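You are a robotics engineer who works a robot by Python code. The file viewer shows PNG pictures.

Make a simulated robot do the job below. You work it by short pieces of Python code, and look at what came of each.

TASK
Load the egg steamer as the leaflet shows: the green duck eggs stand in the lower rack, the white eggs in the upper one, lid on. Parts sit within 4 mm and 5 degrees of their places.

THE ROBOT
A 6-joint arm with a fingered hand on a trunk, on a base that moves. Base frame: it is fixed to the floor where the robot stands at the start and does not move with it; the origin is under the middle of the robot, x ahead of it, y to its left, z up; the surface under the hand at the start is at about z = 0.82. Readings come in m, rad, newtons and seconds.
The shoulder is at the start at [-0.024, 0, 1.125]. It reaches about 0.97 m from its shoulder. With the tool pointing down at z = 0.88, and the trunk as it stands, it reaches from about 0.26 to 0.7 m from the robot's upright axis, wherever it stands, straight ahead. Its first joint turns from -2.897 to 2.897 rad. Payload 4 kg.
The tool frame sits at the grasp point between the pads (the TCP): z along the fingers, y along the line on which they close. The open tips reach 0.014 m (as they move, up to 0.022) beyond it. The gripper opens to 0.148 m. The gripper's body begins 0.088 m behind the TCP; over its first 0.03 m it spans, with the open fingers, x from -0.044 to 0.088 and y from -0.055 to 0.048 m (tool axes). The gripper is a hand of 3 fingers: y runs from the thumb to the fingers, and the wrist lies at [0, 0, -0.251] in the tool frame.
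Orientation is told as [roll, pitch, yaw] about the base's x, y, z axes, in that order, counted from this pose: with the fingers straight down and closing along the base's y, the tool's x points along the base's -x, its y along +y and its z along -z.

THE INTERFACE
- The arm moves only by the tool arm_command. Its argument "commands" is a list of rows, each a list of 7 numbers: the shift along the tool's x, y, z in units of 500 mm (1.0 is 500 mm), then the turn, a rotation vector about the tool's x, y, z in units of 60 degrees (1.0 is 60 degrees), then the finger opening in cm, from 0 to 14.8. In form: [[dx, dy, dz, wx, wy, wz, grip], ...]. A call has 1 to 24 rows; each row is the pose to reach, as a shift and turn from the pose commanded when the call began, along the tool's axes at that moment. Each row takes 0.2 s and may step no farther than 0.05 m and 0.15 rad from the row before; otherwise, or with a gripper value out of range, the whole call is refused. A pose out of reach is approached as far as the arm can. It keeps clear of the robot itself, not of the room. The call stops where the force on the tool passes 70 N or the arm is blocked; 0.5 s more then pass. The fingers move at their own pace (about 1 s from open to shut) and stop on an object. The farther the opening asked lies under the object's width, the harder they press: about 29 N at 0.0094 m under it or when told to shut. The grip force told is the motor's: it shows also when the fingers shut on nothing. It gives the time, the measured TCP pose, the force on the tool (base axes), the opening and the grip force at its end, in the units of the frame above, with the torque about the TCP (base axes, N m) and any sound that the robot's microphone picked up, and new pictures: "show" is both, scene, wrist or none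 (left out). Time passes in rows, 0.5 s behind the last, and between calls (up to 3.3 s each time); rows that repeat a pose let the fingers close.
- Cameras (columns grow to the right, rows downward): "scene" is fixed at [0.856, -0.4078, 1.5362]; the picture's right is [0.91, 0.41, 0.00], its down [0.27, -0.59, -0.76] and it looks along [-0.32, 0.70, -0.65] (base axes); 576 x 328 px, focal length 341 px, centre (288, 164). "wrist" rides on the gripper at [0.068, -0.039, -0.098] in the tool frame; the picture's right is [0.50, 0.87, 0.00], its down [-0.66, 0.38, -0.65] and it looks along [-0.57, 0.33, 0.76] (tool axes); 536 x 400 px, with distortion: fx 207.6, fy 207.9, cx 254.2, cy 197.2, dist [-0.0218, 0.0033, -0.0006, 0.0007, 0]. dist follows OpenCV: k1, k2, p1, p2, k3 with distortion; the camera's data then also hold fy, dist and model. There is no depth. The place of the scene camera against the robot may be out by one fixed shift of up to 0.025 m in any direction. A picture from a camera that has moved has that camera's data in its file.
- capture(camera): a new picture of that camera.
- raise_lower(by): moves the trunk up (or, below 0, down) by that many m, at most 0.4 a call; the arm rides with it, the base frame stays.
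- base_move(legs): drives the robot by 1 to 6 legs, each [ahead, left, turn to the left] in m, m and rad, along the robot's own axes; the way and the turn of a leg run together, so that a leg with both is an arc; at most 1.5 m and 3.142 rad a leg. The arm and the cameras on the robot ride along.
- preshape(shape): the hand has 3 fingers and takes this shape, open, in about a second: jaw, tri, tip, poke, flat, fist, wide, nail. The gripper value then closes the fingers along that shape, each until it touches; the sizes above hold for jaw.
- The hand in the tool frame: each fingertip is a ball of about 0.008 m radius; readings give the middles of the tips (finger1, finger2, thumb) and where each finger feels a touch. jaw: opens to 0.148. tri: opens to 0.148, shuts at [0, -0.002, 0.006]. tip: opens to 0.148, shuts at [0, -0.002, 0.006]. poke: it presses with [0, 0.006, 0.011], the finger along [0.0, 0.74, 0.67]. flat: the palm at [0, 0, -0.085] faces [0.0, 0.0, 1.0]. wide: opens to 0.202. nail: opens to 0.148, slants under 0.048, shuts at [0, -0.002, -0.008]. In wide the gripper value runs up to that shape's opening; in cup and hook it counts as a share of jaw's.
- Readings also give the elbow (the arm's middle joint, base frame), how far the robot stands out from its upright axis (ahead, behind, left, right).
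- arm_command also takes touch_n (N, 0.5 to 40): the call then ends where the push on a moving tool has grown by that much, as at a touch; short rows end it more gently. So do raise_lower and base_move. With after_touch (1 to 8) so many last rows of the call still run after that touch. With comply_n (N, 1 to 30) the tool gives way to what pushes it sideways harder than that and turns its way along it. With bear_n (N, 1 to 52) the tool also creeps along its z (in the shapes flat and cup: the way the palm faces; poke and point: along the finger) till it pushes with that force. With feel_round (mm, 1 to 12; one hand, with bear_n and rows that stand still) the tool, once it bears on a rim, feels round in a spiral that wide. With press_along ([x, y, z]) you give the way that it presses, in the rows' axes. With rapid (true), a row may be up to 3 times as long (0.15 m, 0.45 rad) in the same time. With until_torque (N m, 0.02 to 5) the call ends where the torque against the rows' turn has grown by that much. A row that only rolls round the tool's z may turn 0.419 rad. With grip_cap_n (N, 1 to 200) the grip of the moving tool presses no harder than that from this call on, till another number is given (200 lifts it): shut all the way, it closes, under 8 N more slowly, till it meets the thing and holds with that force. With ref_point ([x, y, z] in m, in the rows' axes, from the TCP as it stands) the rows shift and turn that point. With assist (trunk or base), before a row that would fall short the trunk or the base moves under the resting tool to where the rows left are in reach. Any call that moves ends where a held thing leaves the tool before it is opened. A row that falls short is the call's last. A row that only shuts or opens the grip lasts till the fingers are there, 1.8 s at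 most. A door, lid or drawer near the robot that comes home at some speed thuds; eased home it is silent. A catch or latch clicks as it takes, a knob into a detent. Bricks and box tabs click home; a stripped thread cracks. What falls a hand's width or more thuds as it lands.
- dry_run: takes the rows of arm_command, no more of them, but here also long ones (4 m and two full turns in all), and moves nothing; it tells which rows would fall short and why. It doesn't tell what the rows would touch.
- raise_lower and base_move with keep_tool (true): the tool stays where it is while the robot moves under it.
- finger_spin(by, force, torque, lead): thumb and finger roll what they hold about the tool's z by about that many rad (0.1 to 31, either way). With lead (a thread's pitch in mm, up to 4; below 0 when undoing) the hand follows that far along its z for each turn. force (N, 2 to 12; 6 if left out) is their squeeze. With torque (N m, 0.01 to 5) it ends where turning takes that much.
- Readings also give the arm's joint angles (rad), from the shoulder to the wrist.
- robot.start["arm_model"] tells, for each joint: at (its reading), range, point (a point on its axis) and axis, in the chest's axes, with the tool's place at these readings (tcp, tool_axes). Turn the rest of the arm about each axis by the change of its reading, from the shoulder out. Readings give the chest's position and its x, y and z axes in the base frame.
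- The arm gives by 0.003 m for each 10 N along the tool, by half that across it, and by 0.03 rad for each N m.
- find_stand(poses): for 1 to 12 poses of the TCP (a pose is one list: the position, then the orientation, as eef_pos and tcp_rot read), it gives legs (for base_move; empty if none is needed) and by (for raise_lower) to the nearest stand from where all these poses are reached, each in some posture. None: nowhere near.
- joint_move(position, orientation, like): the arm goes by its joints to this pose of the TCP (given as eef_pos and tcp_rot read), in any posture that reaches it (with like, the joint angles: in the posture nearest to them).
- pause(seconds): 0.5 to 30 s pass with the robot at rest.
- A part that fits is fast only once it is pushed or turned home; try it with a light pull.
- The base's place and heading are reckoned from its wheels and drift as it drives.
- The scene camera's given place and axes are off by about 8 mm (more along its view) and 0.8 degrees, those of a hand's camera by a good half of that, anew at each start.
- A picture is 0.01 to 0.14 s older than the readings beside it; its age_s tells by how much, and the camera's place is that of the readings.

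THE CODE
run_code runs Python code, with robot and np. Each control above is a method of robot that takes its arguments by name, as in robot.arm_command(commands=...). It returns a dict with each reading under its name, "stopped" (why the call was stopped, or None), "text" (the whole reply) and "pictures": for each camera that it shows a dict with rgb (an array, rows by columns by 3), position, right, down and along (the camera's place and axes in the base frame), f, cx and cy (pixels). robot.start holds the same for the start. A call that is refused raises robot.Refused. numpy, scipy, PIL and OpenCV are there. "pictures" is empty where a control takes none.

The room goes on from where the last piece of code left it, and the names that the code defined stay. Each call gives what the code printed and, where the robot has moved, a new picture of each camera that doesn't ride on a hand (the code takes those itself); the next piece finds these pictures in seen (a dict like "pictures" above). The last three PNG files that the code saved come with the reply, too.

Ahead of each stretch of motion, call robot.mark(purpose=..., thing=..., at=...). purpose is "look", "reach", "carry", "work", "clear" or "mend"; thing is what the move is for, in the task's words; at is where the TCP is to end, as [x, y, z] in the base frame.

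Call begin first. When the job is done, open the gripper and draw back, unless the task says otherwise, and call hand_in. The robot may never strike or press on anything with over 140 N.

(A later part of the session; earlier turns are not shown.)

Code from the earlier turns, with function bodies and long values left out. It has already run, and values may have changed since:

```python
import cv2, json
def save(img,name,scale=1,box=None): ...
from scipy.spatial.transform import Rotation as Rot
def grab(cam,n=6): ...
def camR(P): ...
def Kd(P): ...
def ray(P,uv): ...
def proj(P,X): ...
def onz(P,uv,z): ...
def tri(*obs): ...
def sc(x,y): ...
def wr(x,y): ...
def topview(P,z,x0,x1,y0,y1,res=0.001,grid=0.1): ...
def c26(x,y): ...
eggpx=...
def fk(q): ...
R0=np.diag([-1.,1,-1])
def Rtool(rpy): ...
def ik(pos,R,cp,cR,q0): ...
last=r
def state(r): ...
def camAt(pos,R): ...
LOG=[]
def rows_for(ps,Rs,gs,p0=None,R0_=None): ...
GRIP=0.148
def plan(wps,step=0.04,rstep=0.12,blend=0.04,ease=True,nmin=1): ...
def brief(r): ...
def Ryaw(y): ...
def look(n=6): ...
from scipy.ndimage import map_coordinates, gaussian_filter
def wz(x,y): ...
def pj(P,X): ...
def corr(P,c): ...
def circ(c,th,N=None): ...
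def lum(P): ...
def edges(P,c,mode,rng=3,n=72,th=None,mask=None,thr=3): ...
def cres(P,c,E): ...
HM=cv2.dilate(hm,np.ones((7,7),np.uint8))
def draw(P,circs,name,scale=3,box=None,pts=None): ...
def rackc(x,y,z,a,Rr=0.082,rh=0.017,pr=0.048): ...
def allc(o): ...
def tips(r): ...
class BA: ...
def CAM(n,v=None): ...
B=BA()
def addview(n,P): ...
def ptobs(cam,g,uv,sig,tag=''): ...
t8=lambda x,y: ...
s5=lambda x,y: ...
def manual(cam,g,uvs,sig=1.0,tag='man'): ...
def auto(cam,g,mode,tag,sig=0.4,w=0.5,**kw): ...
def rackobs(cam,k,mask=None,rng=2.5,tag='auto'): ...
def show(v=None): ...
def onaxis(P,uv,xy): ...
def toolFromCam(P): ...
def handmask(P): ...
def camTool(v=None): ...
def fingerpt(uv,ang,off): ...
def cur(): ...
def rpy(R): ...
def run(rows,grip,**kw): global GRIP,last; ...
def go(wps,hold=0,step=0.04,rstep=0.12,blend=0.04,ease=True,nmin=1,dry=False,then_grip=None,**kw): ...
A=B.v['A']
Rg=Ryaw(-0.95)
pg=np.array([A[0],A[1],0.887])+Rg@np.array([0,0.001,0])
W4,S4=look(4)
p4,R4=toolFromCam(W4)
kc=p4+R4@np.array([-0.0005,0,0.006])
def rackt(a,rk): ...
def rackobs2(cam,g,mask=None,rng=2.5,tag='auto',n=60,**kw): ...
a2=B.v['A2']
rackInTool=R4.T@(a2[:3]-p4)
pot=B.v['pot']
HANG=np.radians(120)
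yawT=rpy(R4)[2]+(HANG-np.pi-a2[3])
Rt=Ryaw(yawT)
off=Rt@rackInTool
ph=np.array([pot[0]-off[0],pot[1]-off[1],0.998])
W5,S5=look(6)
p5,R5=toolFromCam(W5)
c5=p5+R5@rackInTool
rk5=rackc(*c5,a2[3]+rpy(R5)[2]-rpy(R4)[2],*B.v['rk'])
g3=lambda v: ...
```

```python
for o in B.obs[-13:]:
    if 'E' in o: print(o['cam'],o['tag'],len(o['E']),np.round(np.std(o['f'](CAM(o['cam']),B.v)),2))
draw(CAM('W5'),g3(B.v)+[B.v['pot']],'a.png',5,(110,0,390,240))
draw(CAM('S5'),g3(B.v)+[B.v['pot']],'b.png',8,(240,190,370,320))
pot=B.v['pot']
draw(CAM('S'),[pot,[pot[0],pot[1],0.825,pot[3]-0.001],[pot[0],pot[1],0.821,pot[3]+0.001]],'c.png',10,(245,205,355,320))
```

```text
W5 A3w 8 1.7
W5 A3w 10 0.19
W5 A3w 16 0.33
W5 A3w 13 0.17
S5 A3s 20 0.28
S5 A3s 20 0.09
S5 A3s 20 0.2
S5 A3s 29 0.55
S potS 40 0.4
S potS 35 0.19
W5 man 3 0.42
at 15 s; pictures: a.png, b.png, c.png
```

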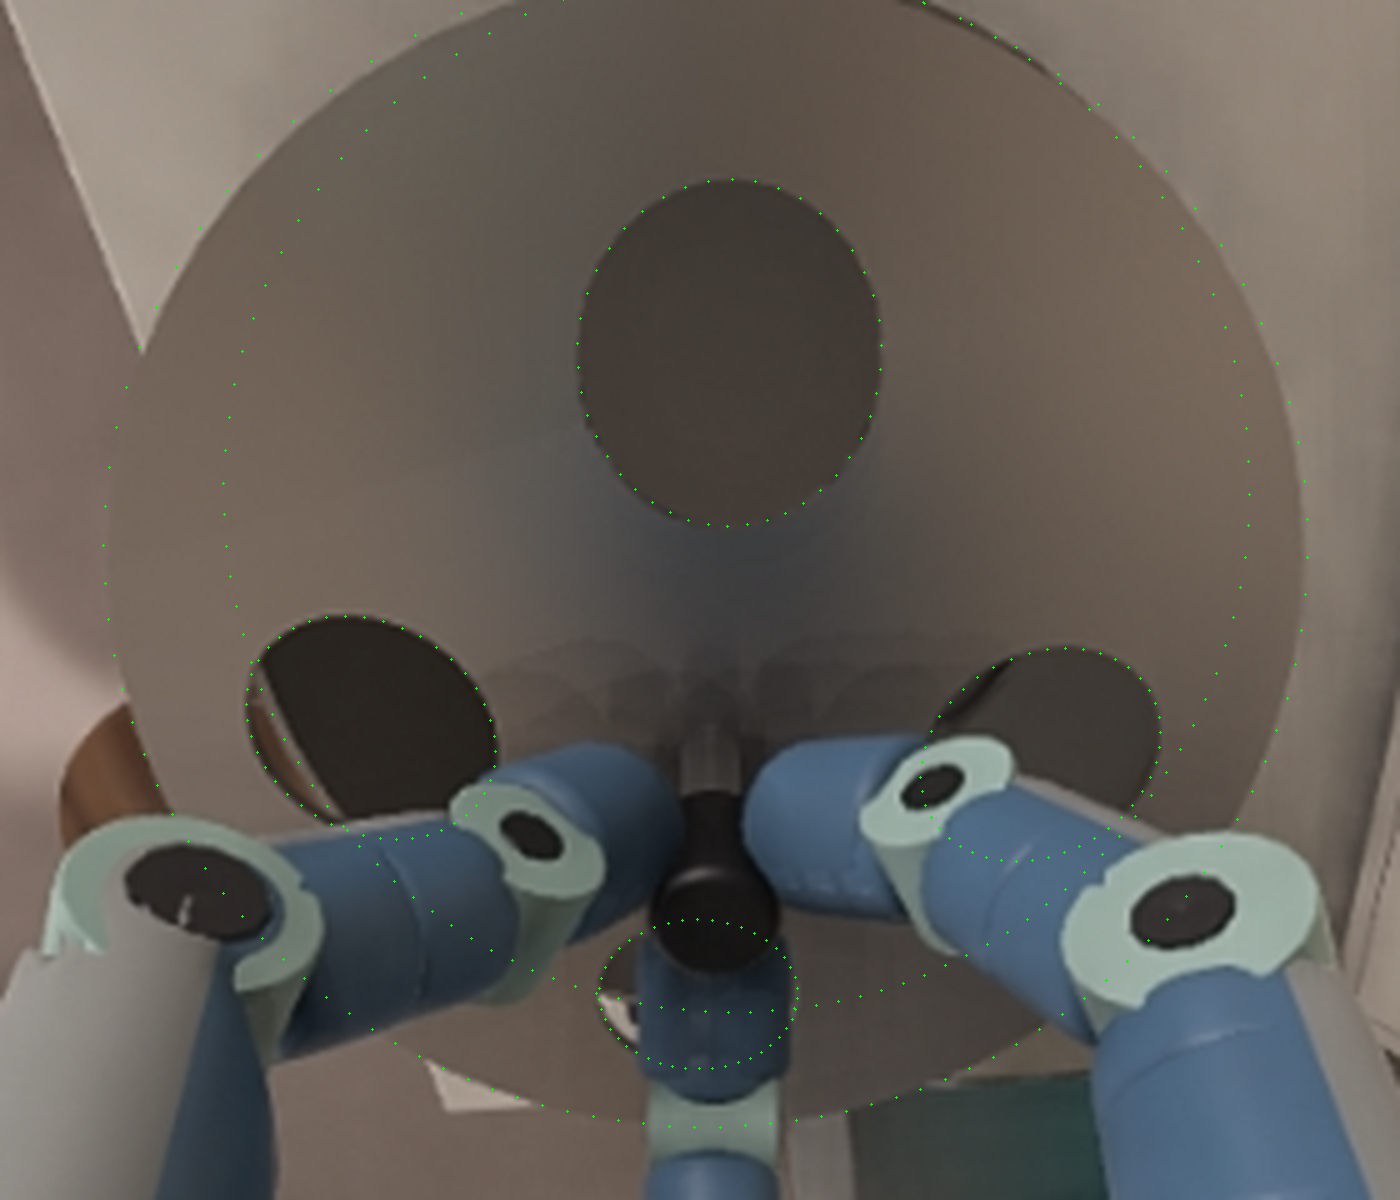

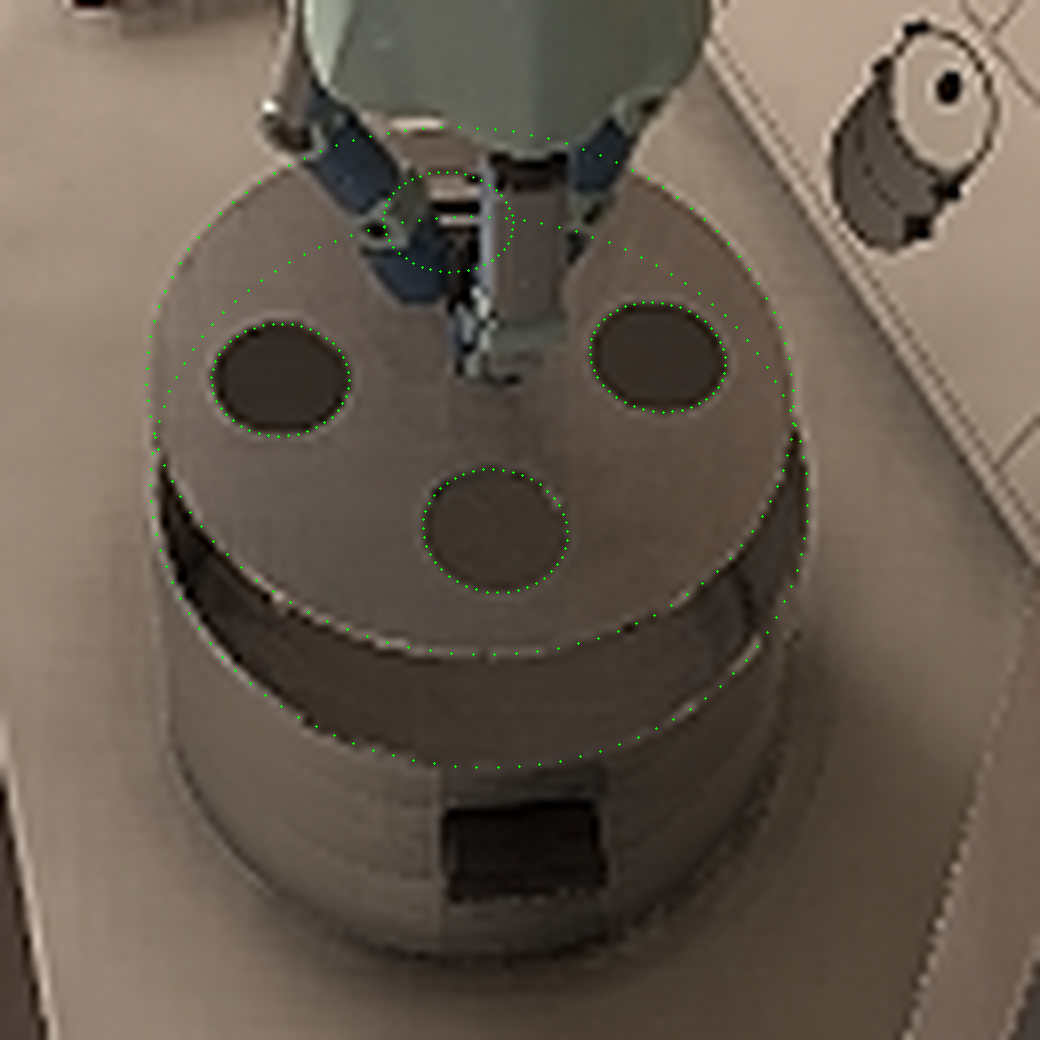

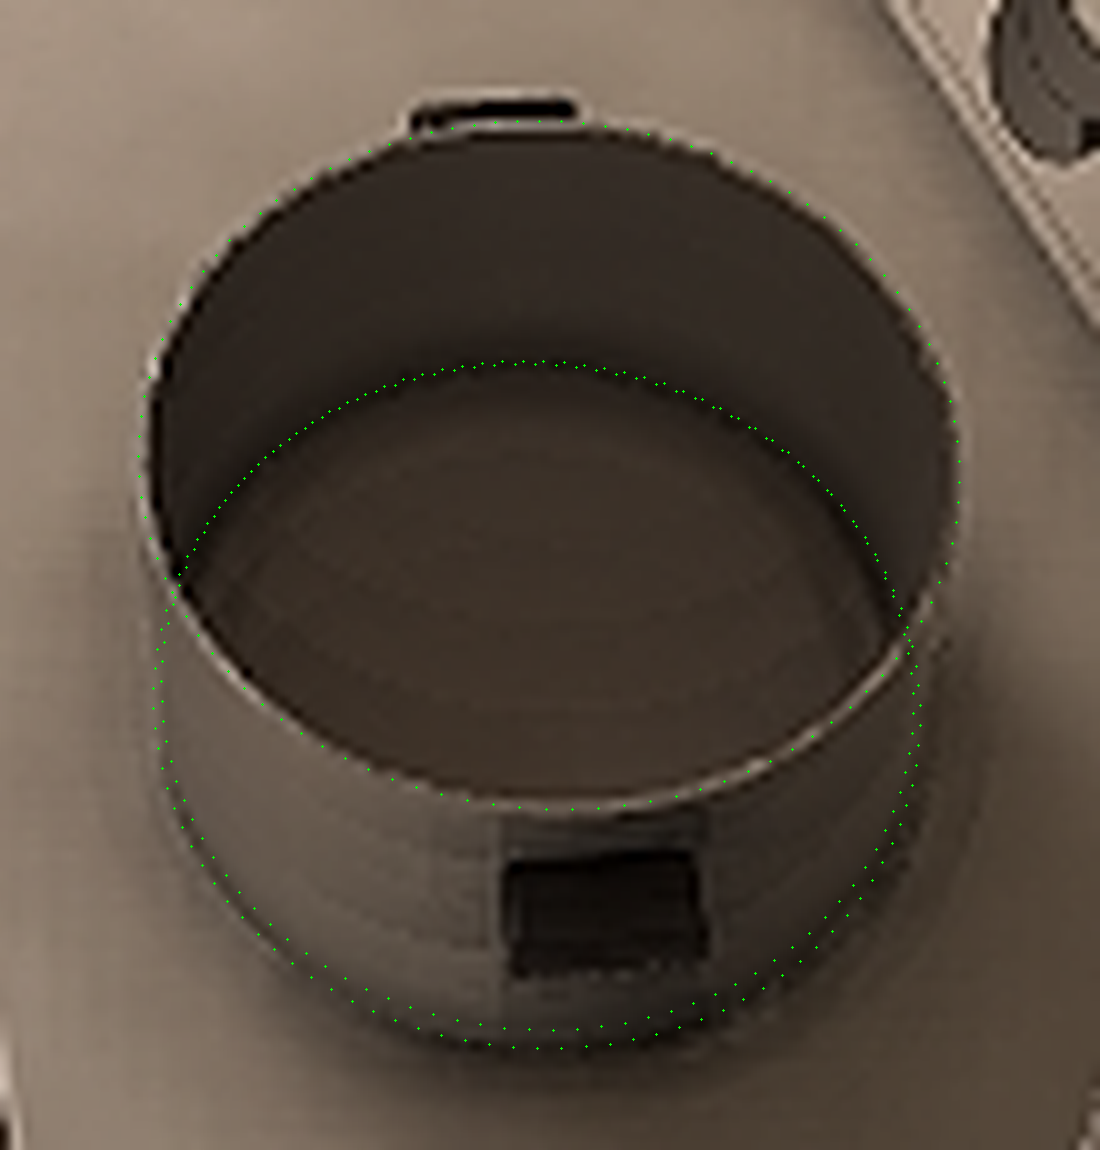

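```python
def place_pose(pt,Rt_,c_now,tilt_now,c_goal,dyaw=0,k=1.0):
    dR=Rot.from_euler('z',dyaw).as_matrix()@Rot.from_rotvec([-k*tilt_now[0],-k*tilt_now[1],0]).as_matrix()
    return np.array(c_goal)+dR@(pt-np.array(c_now)),dR@Rt_
a3=B.v['A3']; p5,R5=cur()
pa,Ra=place_pose(p5,R5,a3[:3],a3[4:6],[pot[0],pot[1],0.935],k=0.8)
pb=pa+[0,0,0.840-0.935]
go([(pa,Ra,0),(pb,Ra,0)],step=0.01,blend=0.002,touch_n=3)
W6,S6=look(5); addview('W6',W6); addview('S6',S6)
p6,R6=toolFromCam(W6); c6=p6+R6@R5.T@(a3[:3]-p5); print(c6)
rk6=rackc(*c6,a3[3],*B.v['rk'])
draw(CAM('W6'),rk6+[B.v['pot']],'a.png',2.5)
draw(CAM('S6'),rk6+[B.v['pot']],'b.png',8,(240,190,370,320))
```

```text
t 20.4 pos [0.7034, 0.0024, 0.8891] rot [0.017, 0.003, -1.518] F [-0.2, 0.0, 0.7] T [0.0, 0.02, 0.0] open 0.0127 gf 20.8 stopped stopped in row 13: the force on the tool changed by as much as was asked; the commanded pose now lies on the row's line, as far along as the tool got
    touch: [[0.0074, 0.0031, 0.0047], [-0.0062, 0.0032, 0.0056], [-0.0006, -0.0083, 0.0048]]
    joints allow a turn about the tool's z of: [3.316, -2.618]
    stopped in row 13: the force on the tool changed by as much as was asked; the commanded pose now lies on the row's line, as far along as the tool got
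   cam-derived [0.7031 0.0024 0.8897] [ 0.0166  0.0017 -1.516 ]
[0.7029 0.0022 0.8493]
at 20 s; pictures: scene, a.png, b.png
```

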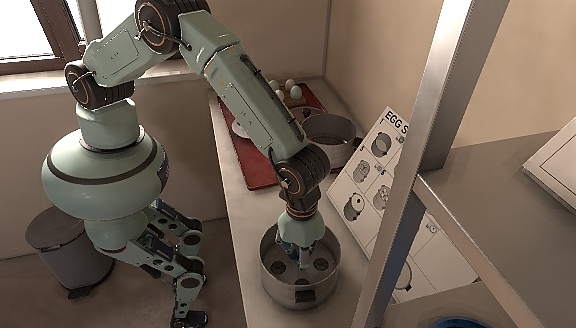

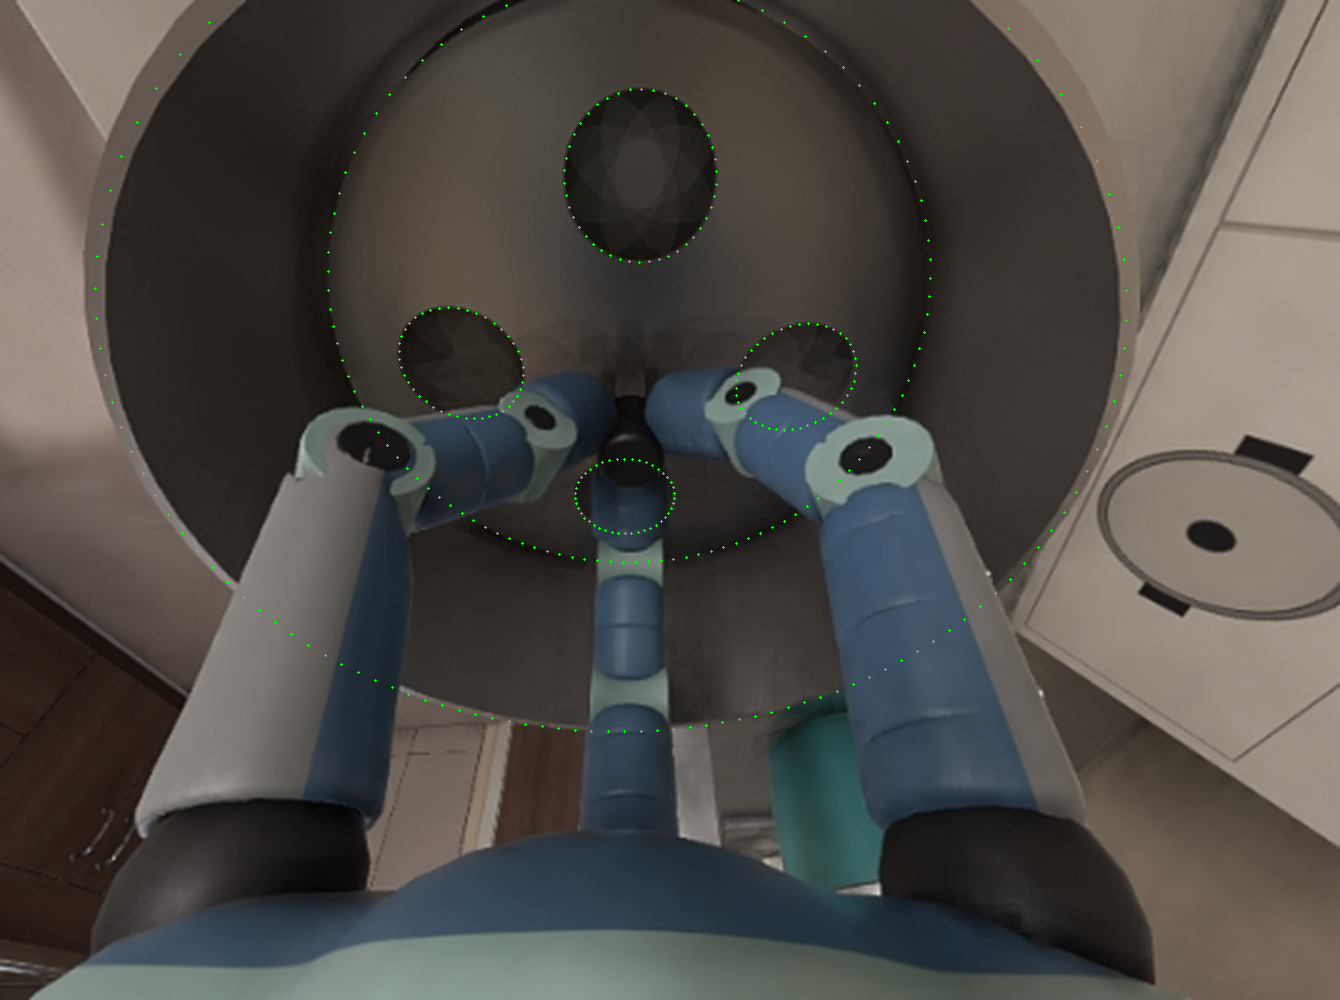

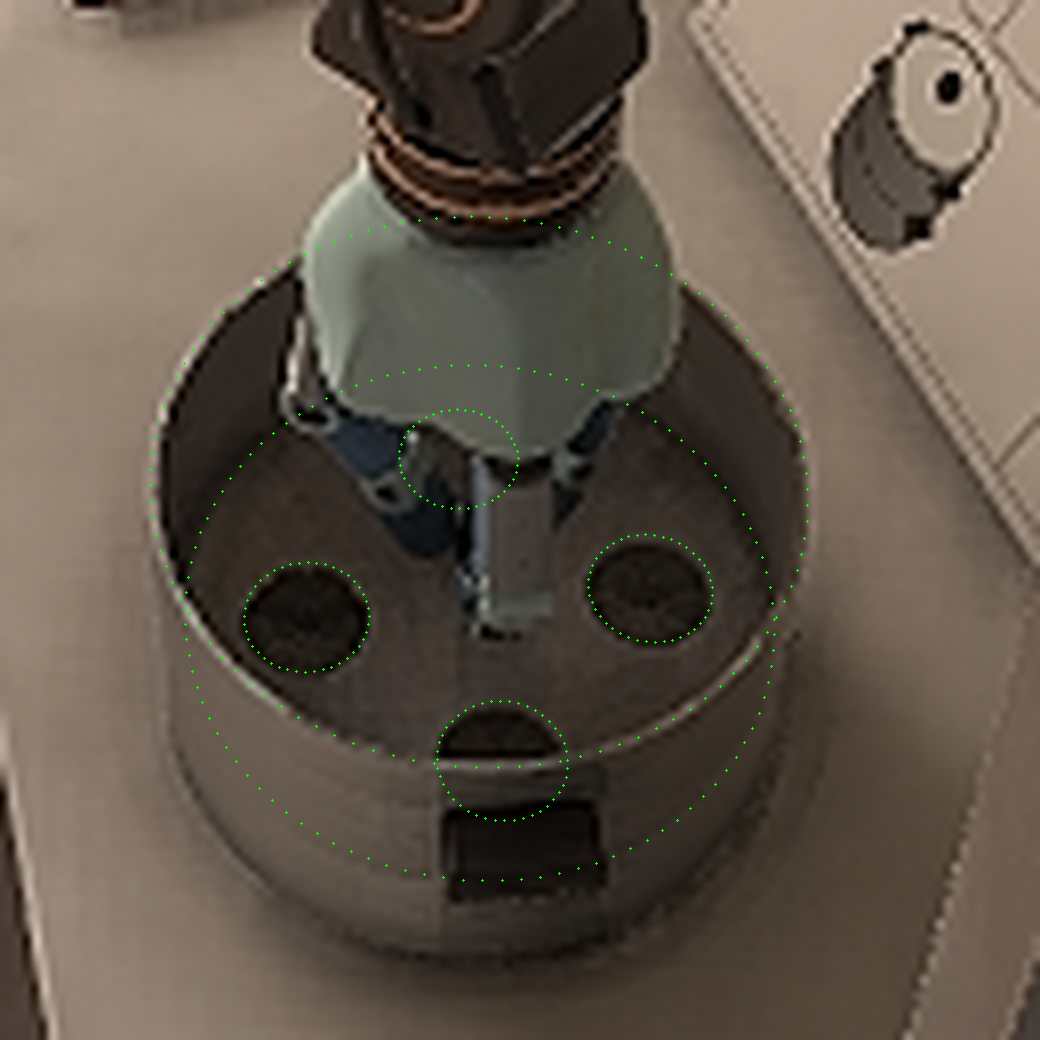

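```python
B.add('A4',[*c6,a3[3],0,0],[0.002,0.002,0.002,0.1,0.01,0.01]); B.add('wall',[0.0017],[0.001])
g4=lambda v:rackt(v['A4'],v['rk'])
hm6=handmask(W6); 
def polymask(polys,s=2.5):
    m=np.zeros((400,536),np.uint8)
    for p_ in polys: cv2.fillPoly(m,[(np.array(p_)/s).astype(np.int32)],1)
    return m
HMC=polymask([[(290,400),(480,390),(530,360),(780,355),(950,410),(1100,800),(1160,1000),(80,1000),(130,800)]]); 
for i in range(1,5): auto('W6',lambda v,i=i:g4(v)[i],1,'A4w',n=24,rng=2.5,thr=2,mask=HMC)
auto('W6',lambda v:g4(v)[0],-1,'A4w',n=60,rng=2.5,thr=2,mask=HMC)
potin=lambda v:[*v['pot'][:3],v['pot'][3]-v['wall'][0]]; potout=lambda v:[*v['pot'][:3],v['pot'][3]+v['wall'][0]]
auto('W6',potin,1,'potW6',n=90,rng=3,thr=5,mask=HMC)
auto('W6',potout,0,'potW6',n=90,rng=3,thr=5,mask=HMC,w=0.3)
manual('W6',lambda v:v['pot'],[wr(420,698),wr(500,719),wr(570,729),wr(700,727),wr(780,713)],sig=0.7)
for i in range(1,5):
    u=pj(CAM('S6'),np.array(g4(B.v)[i][:3]))
    if 255<u[1]<275: auto('S6',lambda v,i=i:g4(v)[i],1,'A4s',n=20,rng=2,thr=3)
print(B.solve()); B.rep(['cW','cS','A4','rk','pot','wall','bas','dW6'])
draw(CAM('W6'),g4(B.v)+[potin(B.v),potout(B.v)],'a.png',2.5)
```

```text
64.40031608271174
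cW [ 0.0008  0.0051  0.0032 -0.0016 -0.0002 -0.0025] +- [0.0007 0.0009 0.0008 0.002  0.0022 0.0024]
cS [-0.0009  0.0135  0.0052 -0.0005  0.0041 -0.0078] +- [0.0023 0.0023 0.0022 0.0026 0.0026 0.0027]
A4 [ 0.7027  0.0016  0.8488 -1.0443 -0.0066  0.0019] +- [0.0008 0.0008 0.0011 0.0041 0.0075 0.0062]
rk [0.0831 0.0176 0.0491] +- [0.0002 0.0001 0.0001]
pot [0.7012 0.0005 0.9147 0.0873] +- [0.0008 0.0008 0.0011 0.0003]
wall [0.0013] +- [0.0001]
bas [0.6058 0.448  0.92   0.0855] +- [0.0017 0.0013 0.0014 0.0007]
dW6 [-0.0001  0.0002  0.0003  0.0009  0.0001  0.0001] +- [0.0006 0.0006 0.0006 0.0018 0.0018 0.0019]
at 20 s; pictures: a.png
```

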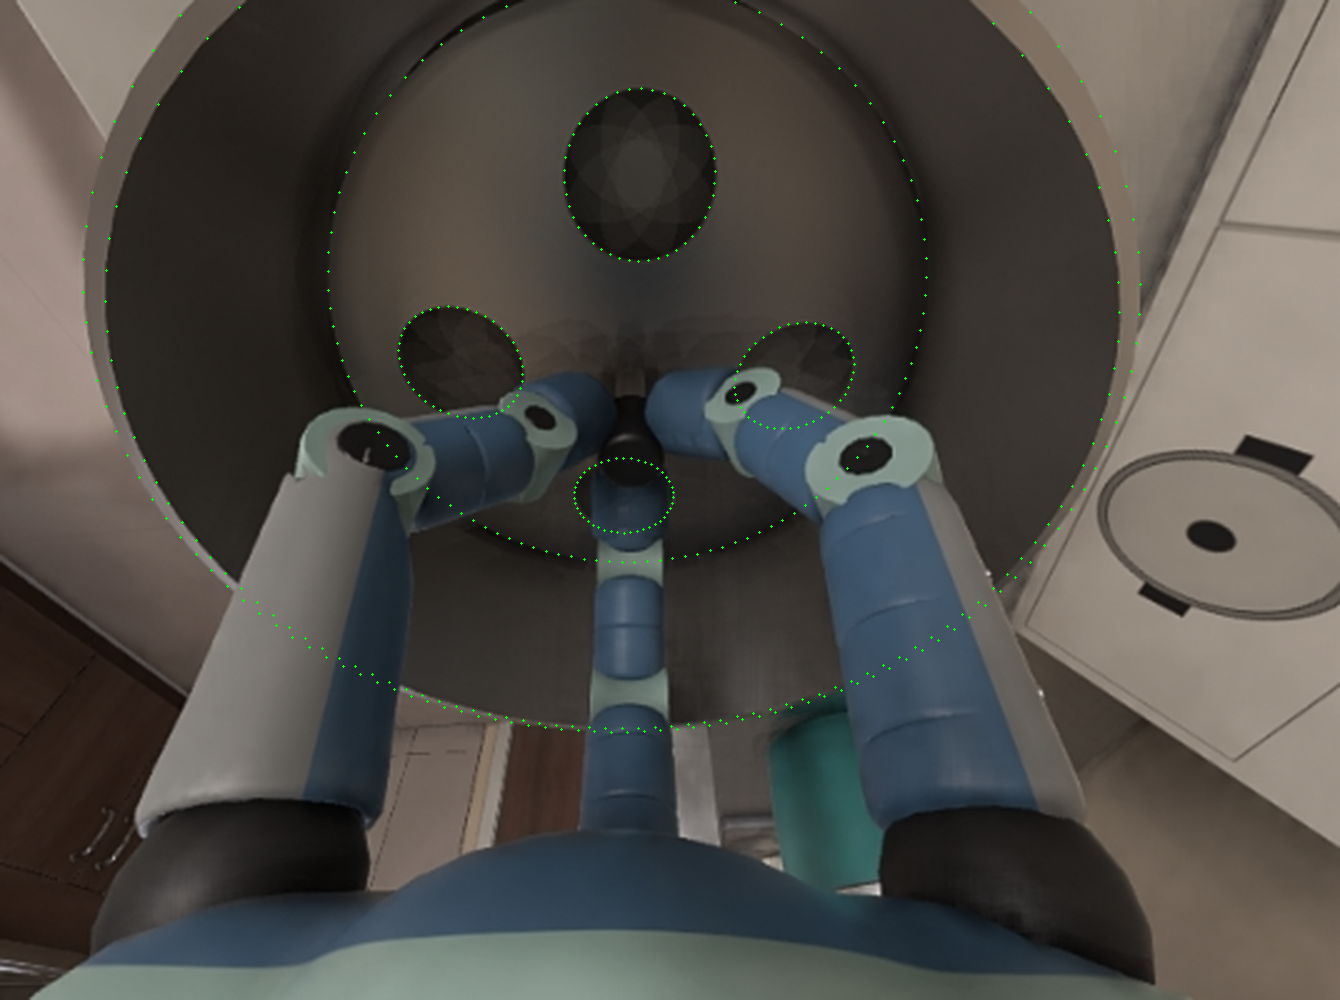

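```python
CT=camTool()
for off in (0.0095,):
    for n,uv,a in [('thumb PIP open',(183,417),-90),('thumb DIP open',(227,281),-90),('thumb PIP 55',(205,418),-90),('thumb DIP 55',(408,361),-90),('thumb PIP knob',(372,445),-90),('thumb DIP knob',(540,417),-90),('thumb base',(225,850),-90),
               ('f1 PIP open',(1078,426),30),('f1 DIP open',(1031,286),30),('f1 PIP 55',(996,431),30),('f1 DIP 55',(854,347),30),('f1 PIP knob',(866,456),30),('f1 DIP knob',(741,392),30),('f1 base',(1000,830),30)]:
        print('  ',n,np.array(fingerpt(wr(*uv),np.radians(a),off)))
def eggpts(e,sh,n=40,m=41):
    """e: x,y,z(equator)[,tx,ty]; sh: a,c_up,c_low"""
    ph=np.linspace(-np.pi/2,np.pi/2,m); r=sh[0]*np.cos(ph); z=np.where(ph>0,sh[1],sh[2])*np.sin(ph)
    th=np.linspace(0,2*np.pi,n,endpoint=False)
    X=np.stack([np.outer(r,np.cos(th)),np.outer(r,np.sin(th)),np.repeat(z[:,None],n,1)],-1).reshape(-1,3)
    if len(e)>3: X=X@Rot.from_rotvec([e[3],e[4],0]).as_matrix().T
    return X+np.array(e[:3])
def eggsil(P,e,sh,n=60):
    """outline of an egg of two half ellipsoids"""
    Rr=Rot.from_rotvec([e[3],e[4],0]).as_matrix() if len(e)>3 else np.eye(3)
    c=Rr.T@(np.array(P['position'])-np.array(e[:3])); out=[]
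    th=np.linspace(0,2*np.pi,n,endpoint=False); res=[]
    for cz in (sh[1],sh[2]):
        D=np.array([sh[0],sh[0],cz]); q=c/D; d=np.linalg.norm(q); w=q/d
        u=np.cross([0,0,1.],w); u/=np.linalg.norm(u); v=np.cross(w,u)
        res.append((w/d+np.sqrt(1-1/d**2)*(np.outer(np.cos(th),u)+np.outer(np.sin(th),v)))*D)
    X=np.where((res[0][:,2]+res[1][:,2]>0)[:,None],res[0],res[1])
    return X@Rr.T+np.array(e[:3])
def drawegg(P,eggs,name,scale,box,circs=()):
    return draw(P,list(circs),name,scale,box,pts=np.vstack([pj(P,eggsil(P,e,sh)) for e,sh in eggs]))
wpx={'f1w':wr(1135,222),'b1w':wr(1252,198),'b2g':wr(1208,303)}
EG={}
for k,u in wpx.items(): print(k,tri((CAM('S'),sc(*eggpx[k])),(CAM('W1'),u)))
for k,p in eggpx.items(): EG[k]=onz(CAM('S'),sc(*p),0.868)-[0,0,0.003]; print(k,EG[k])
SH={'w':[0.0205,0.031,0.024],'g':[0.022,0.034,0.026]}
el=[(EG[k],SH[k[-1]]) for k in EG]
drawegg(CAM('S'),el,'a.png',15,(222,72,312,118)); drawegg(CAM('W1'),el,'b.png',10,(415,40,535,180))
```

```text
thumb PIP open [ 0.0655 -0.0476]
   thumb DIP open [ 0.0767 -0.0183]
   thumb PIP 55 [ 0.0638 -0.0465]
   thumb DIP 55 [ 0.0494 -0.0175]
   thumb PIP knob [ 0.0468 -0.04  ]
   thumb DIP knob [ 0.0254 -0.0161]
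   thumb base [ 0.04   -0.0869]
   f1 PIP open [ 0.0648 -0.0485]
   f1 DIP open [ 0.0756 -0.0182]
   f1 PIP 55 [ 0.0579 -0.0445]
   f1 DIP 55 [ 0.0502 -0.0127]
   f1 PIP knob [ 0.0433 -0.0399]
   f1 DIP knob [ 0.0293 -0.0102]
   f1 base [ 0.0389 -0.0852]
f1w (array([0.2248, 0.5626, 0.861 ]), [array([-0.3,  0.2]), array([0.1, 0.8])])
b1w (array([0.1769, 0.6144, 0.8617]), [array([-0.1,  0.1]), array([0.1, 0.3])])
b2g (array([0.229 , 0.662 , 0.8674]), [array([-0.2,  0.3]), array([0.3, 0.8])])
f1w [0.2316 0.5541 0.865 ]
f2g [0.2801 0.6075 0.865 ]
f3w [0.3358 0.6513 0.865 ]
f4g [0.3861 0.7053 0.865 ]
b1w [0.1835 0.6053 0.865 ]
b2g [0.2293 0.6636 0.865 ]
b3g [0.2832 0.7118 0.865 ]
b4w [0.3383 0.7534 0.865 ]
at 20 s; pictures: a.png, b.png
```

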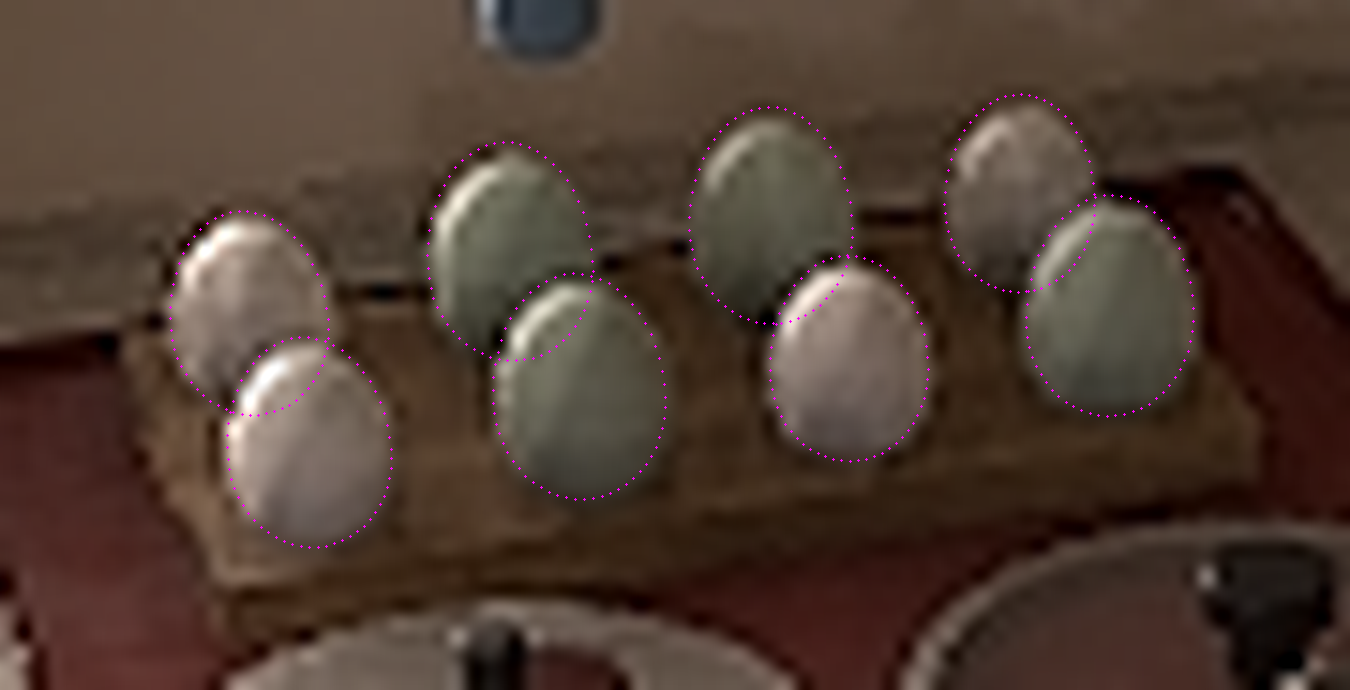

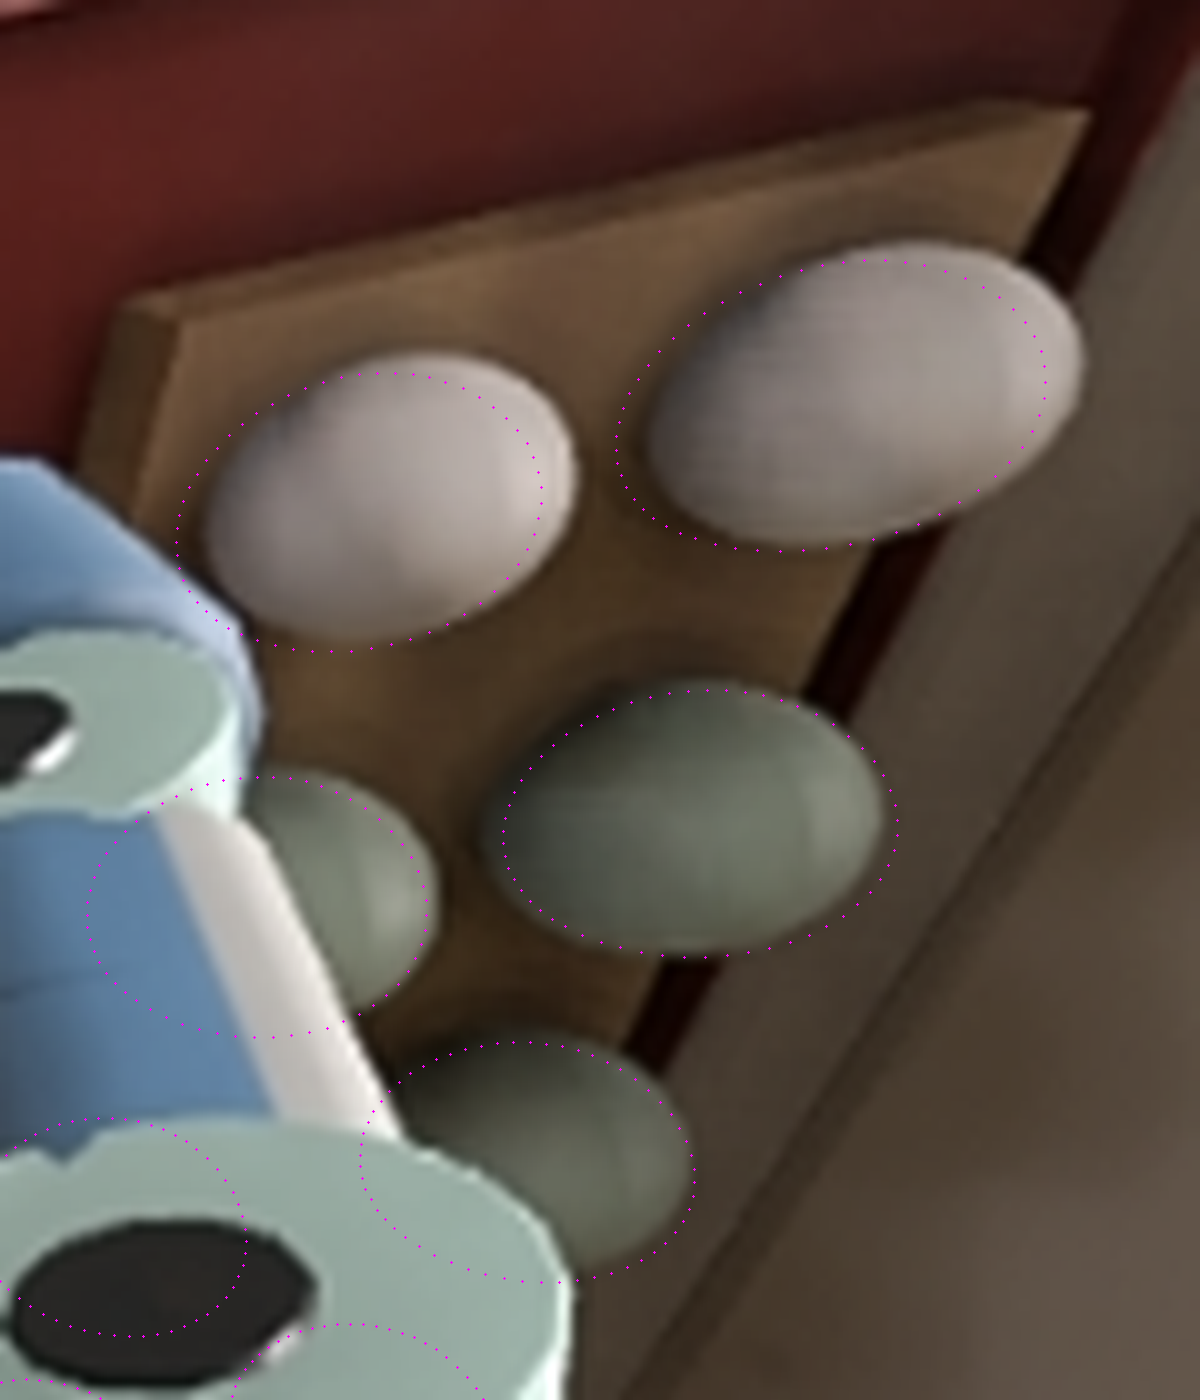

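```python
def poly_edges(P,uv,rng=2,mask=None,thr=3,keep=None):
    t=np.roll(uv,-1,0)-np.roll(uv,1,0); t/=np.linalg.norm(t,axis=1,keepdims=True); nn=np.c_[t[:,1],-t[:,0]]
    I=[gaussian_filter(np.asarray(P['rgb'],float)[...,k],0.5) for k in range(3)]; s=np.arange(-rng-1,rng+1.01,0.1); out=[]
    for i,(u,v) in enumerate(uv):
        if keep is not None and not keep[i]: continue
        if not(rng+2<u<I[0].shape[1]-rng-3 and rng+2<v<I[0].shape[0]-rng-3): continue
        if mask is not None and mask[int(v),int(u)]: continue
        pr=np.array([np.mean([map_coordinates(J,[v+s*nn[i,1]+k*t[i,1],u+s*nn[i,0]+k*t[i,0]],order=3,prefilter=False) for k in(-.7,0,.7)],0) for J in I])
        dg=pr[:,15:-5]-pr[:,5:-15]; g=np.sqrt(dg.mean(0)**2+4*(dg[0]-dg[1])**2+4*(dg[0]-dg[2])**2); j=np.argmax(g)
        if g[j]<thr or j==0 or j==len(g)-1: continue
        out.append(uv[i]+s[10+j]*nn[i])
    return np.array(out).reshape(-1,2)
def poly_res(uv,E):
    a=uv; b=np.roll(uv,-1,0); d=b-a; L2=(d*d).sum(1)+1e-12
    w=E[:,None,:]-a[None]; s=np.clip((w*d).sum(-1)/L2,0,1); dist=np.linalg.norm(w-s[...,None]*d,axis=-1); j=dist.argmin(1); i=np.arange(len(E))
    return dist[i,j]*np.sign(w[i,j,0]*d[j,1]-w[i,j,1]*d[j,0])
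def eggobs(Bx,cam,g,others=(),mask=None,rng=2,n=40,w=0.6,thr=3,tag='egg'):
    P=CAM(cam,Bx.v); e,sh=g(Bx.v); uv=pj(P,eggsil(P,e,sh,n)); keep=np.ones(n,bool); dist=np.linalg.norm(np.array(e[:3])-P['position'])
    for eo,so in others:
        if np.linalg.norm(np.array(eo[:3])-P['position'])<dist-1e-6:
            po=pj(P,eggsil(P,eo,so)).astype(np.float32)
            keep&=np.array([cv2.pointPolygonTest(po,(float(u),float(v)),True)<-1.5 for u,v in uv])
    E=poly_edges(P,uv,rng,mask,thr,keep)
    if len(E)>3: Bx.obs.append(dict(cam=cam,f=lambda P,v,g=g,E=E:poly_res(pj(P,eggsil(P,*g(v),80)),E),sig=0.4,tag=tag,E=E,w=w))
    return E
def subBA():
    X=BA(); X.v=dict(B.v); return X
EB=subBA()
EB.add('shg',[0.0215,0.033,0.025],[.002,.003,.003]); EB.add('shw',[0.0205,0.031,0.024],[.002,.003,.003]); EB.add('zg',[0.863],[.005]); EB.add('zw',[0.860],[.005])
for k,p in eggpx.items(): EB.add(k,onz(CAM('S'),sc(*p),0.866 if k[-1]=='g' else 0.862)[:2],[.01,.01])
eg=lambda v,k:([*v[k],v['z'+k[-1]][0]],v['sh'+k[-1]])
for it in range(2):
    EB.obs=[]
    for k in eggpx:
        oth=[eg(EB.v,j) for j in eggpx if j!=k]
        eggobs(EB,'S',lambda v,k=k:eg(v,k),oth,rng=1.5); eggobs(EB,'W1',lambda v,k=k:eg(v,k),oth,mask=HM,rng=2.5-it)
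    print(EB.solve(free=list(EB.pri)))
EB.rep()
el=[eg(EB.v,k) for k in eggpx]
drawegg(CAM('S'),el,'a.png',15,(222,72,312,118)); drawegg(CAM('W1'),el,'b.png',10,(415,40,535,180))
```

```text
11.774922777862363
13.565052906161434
shg [0.0229 0.0331 0.0263] +- [0.0002 0.0012 0.0015]
shw [0.0214 0.0294 0.0232] +- [0.0002 0.0012 0.0014]
zg [0.8603] +- [0.0014]
zw [0.8585] +- [0.0014]
f1w [0.2259 0.5628] +- [0.0004 0.001 ]
f2g [0.2779 0.6131] +- [0.0012 0.002 ]
f3w [0.3317 0.6603] +- [0.0011 0.0021]
f4g [0.3837 0.7116] +- [0.0011 0.0022]
b1w [0.1773 0.6154] +- [0.0004 0.0011]
b2g [0.2293 0.6651] +- [0.0003 0.0012]
b3g [0.282  0.7143] +- [0.0004 0.0014]
b4w [0.3359 0.7612] +- [0.0013 0.0024]
at 20 s; pictures: a.png, b.png
```

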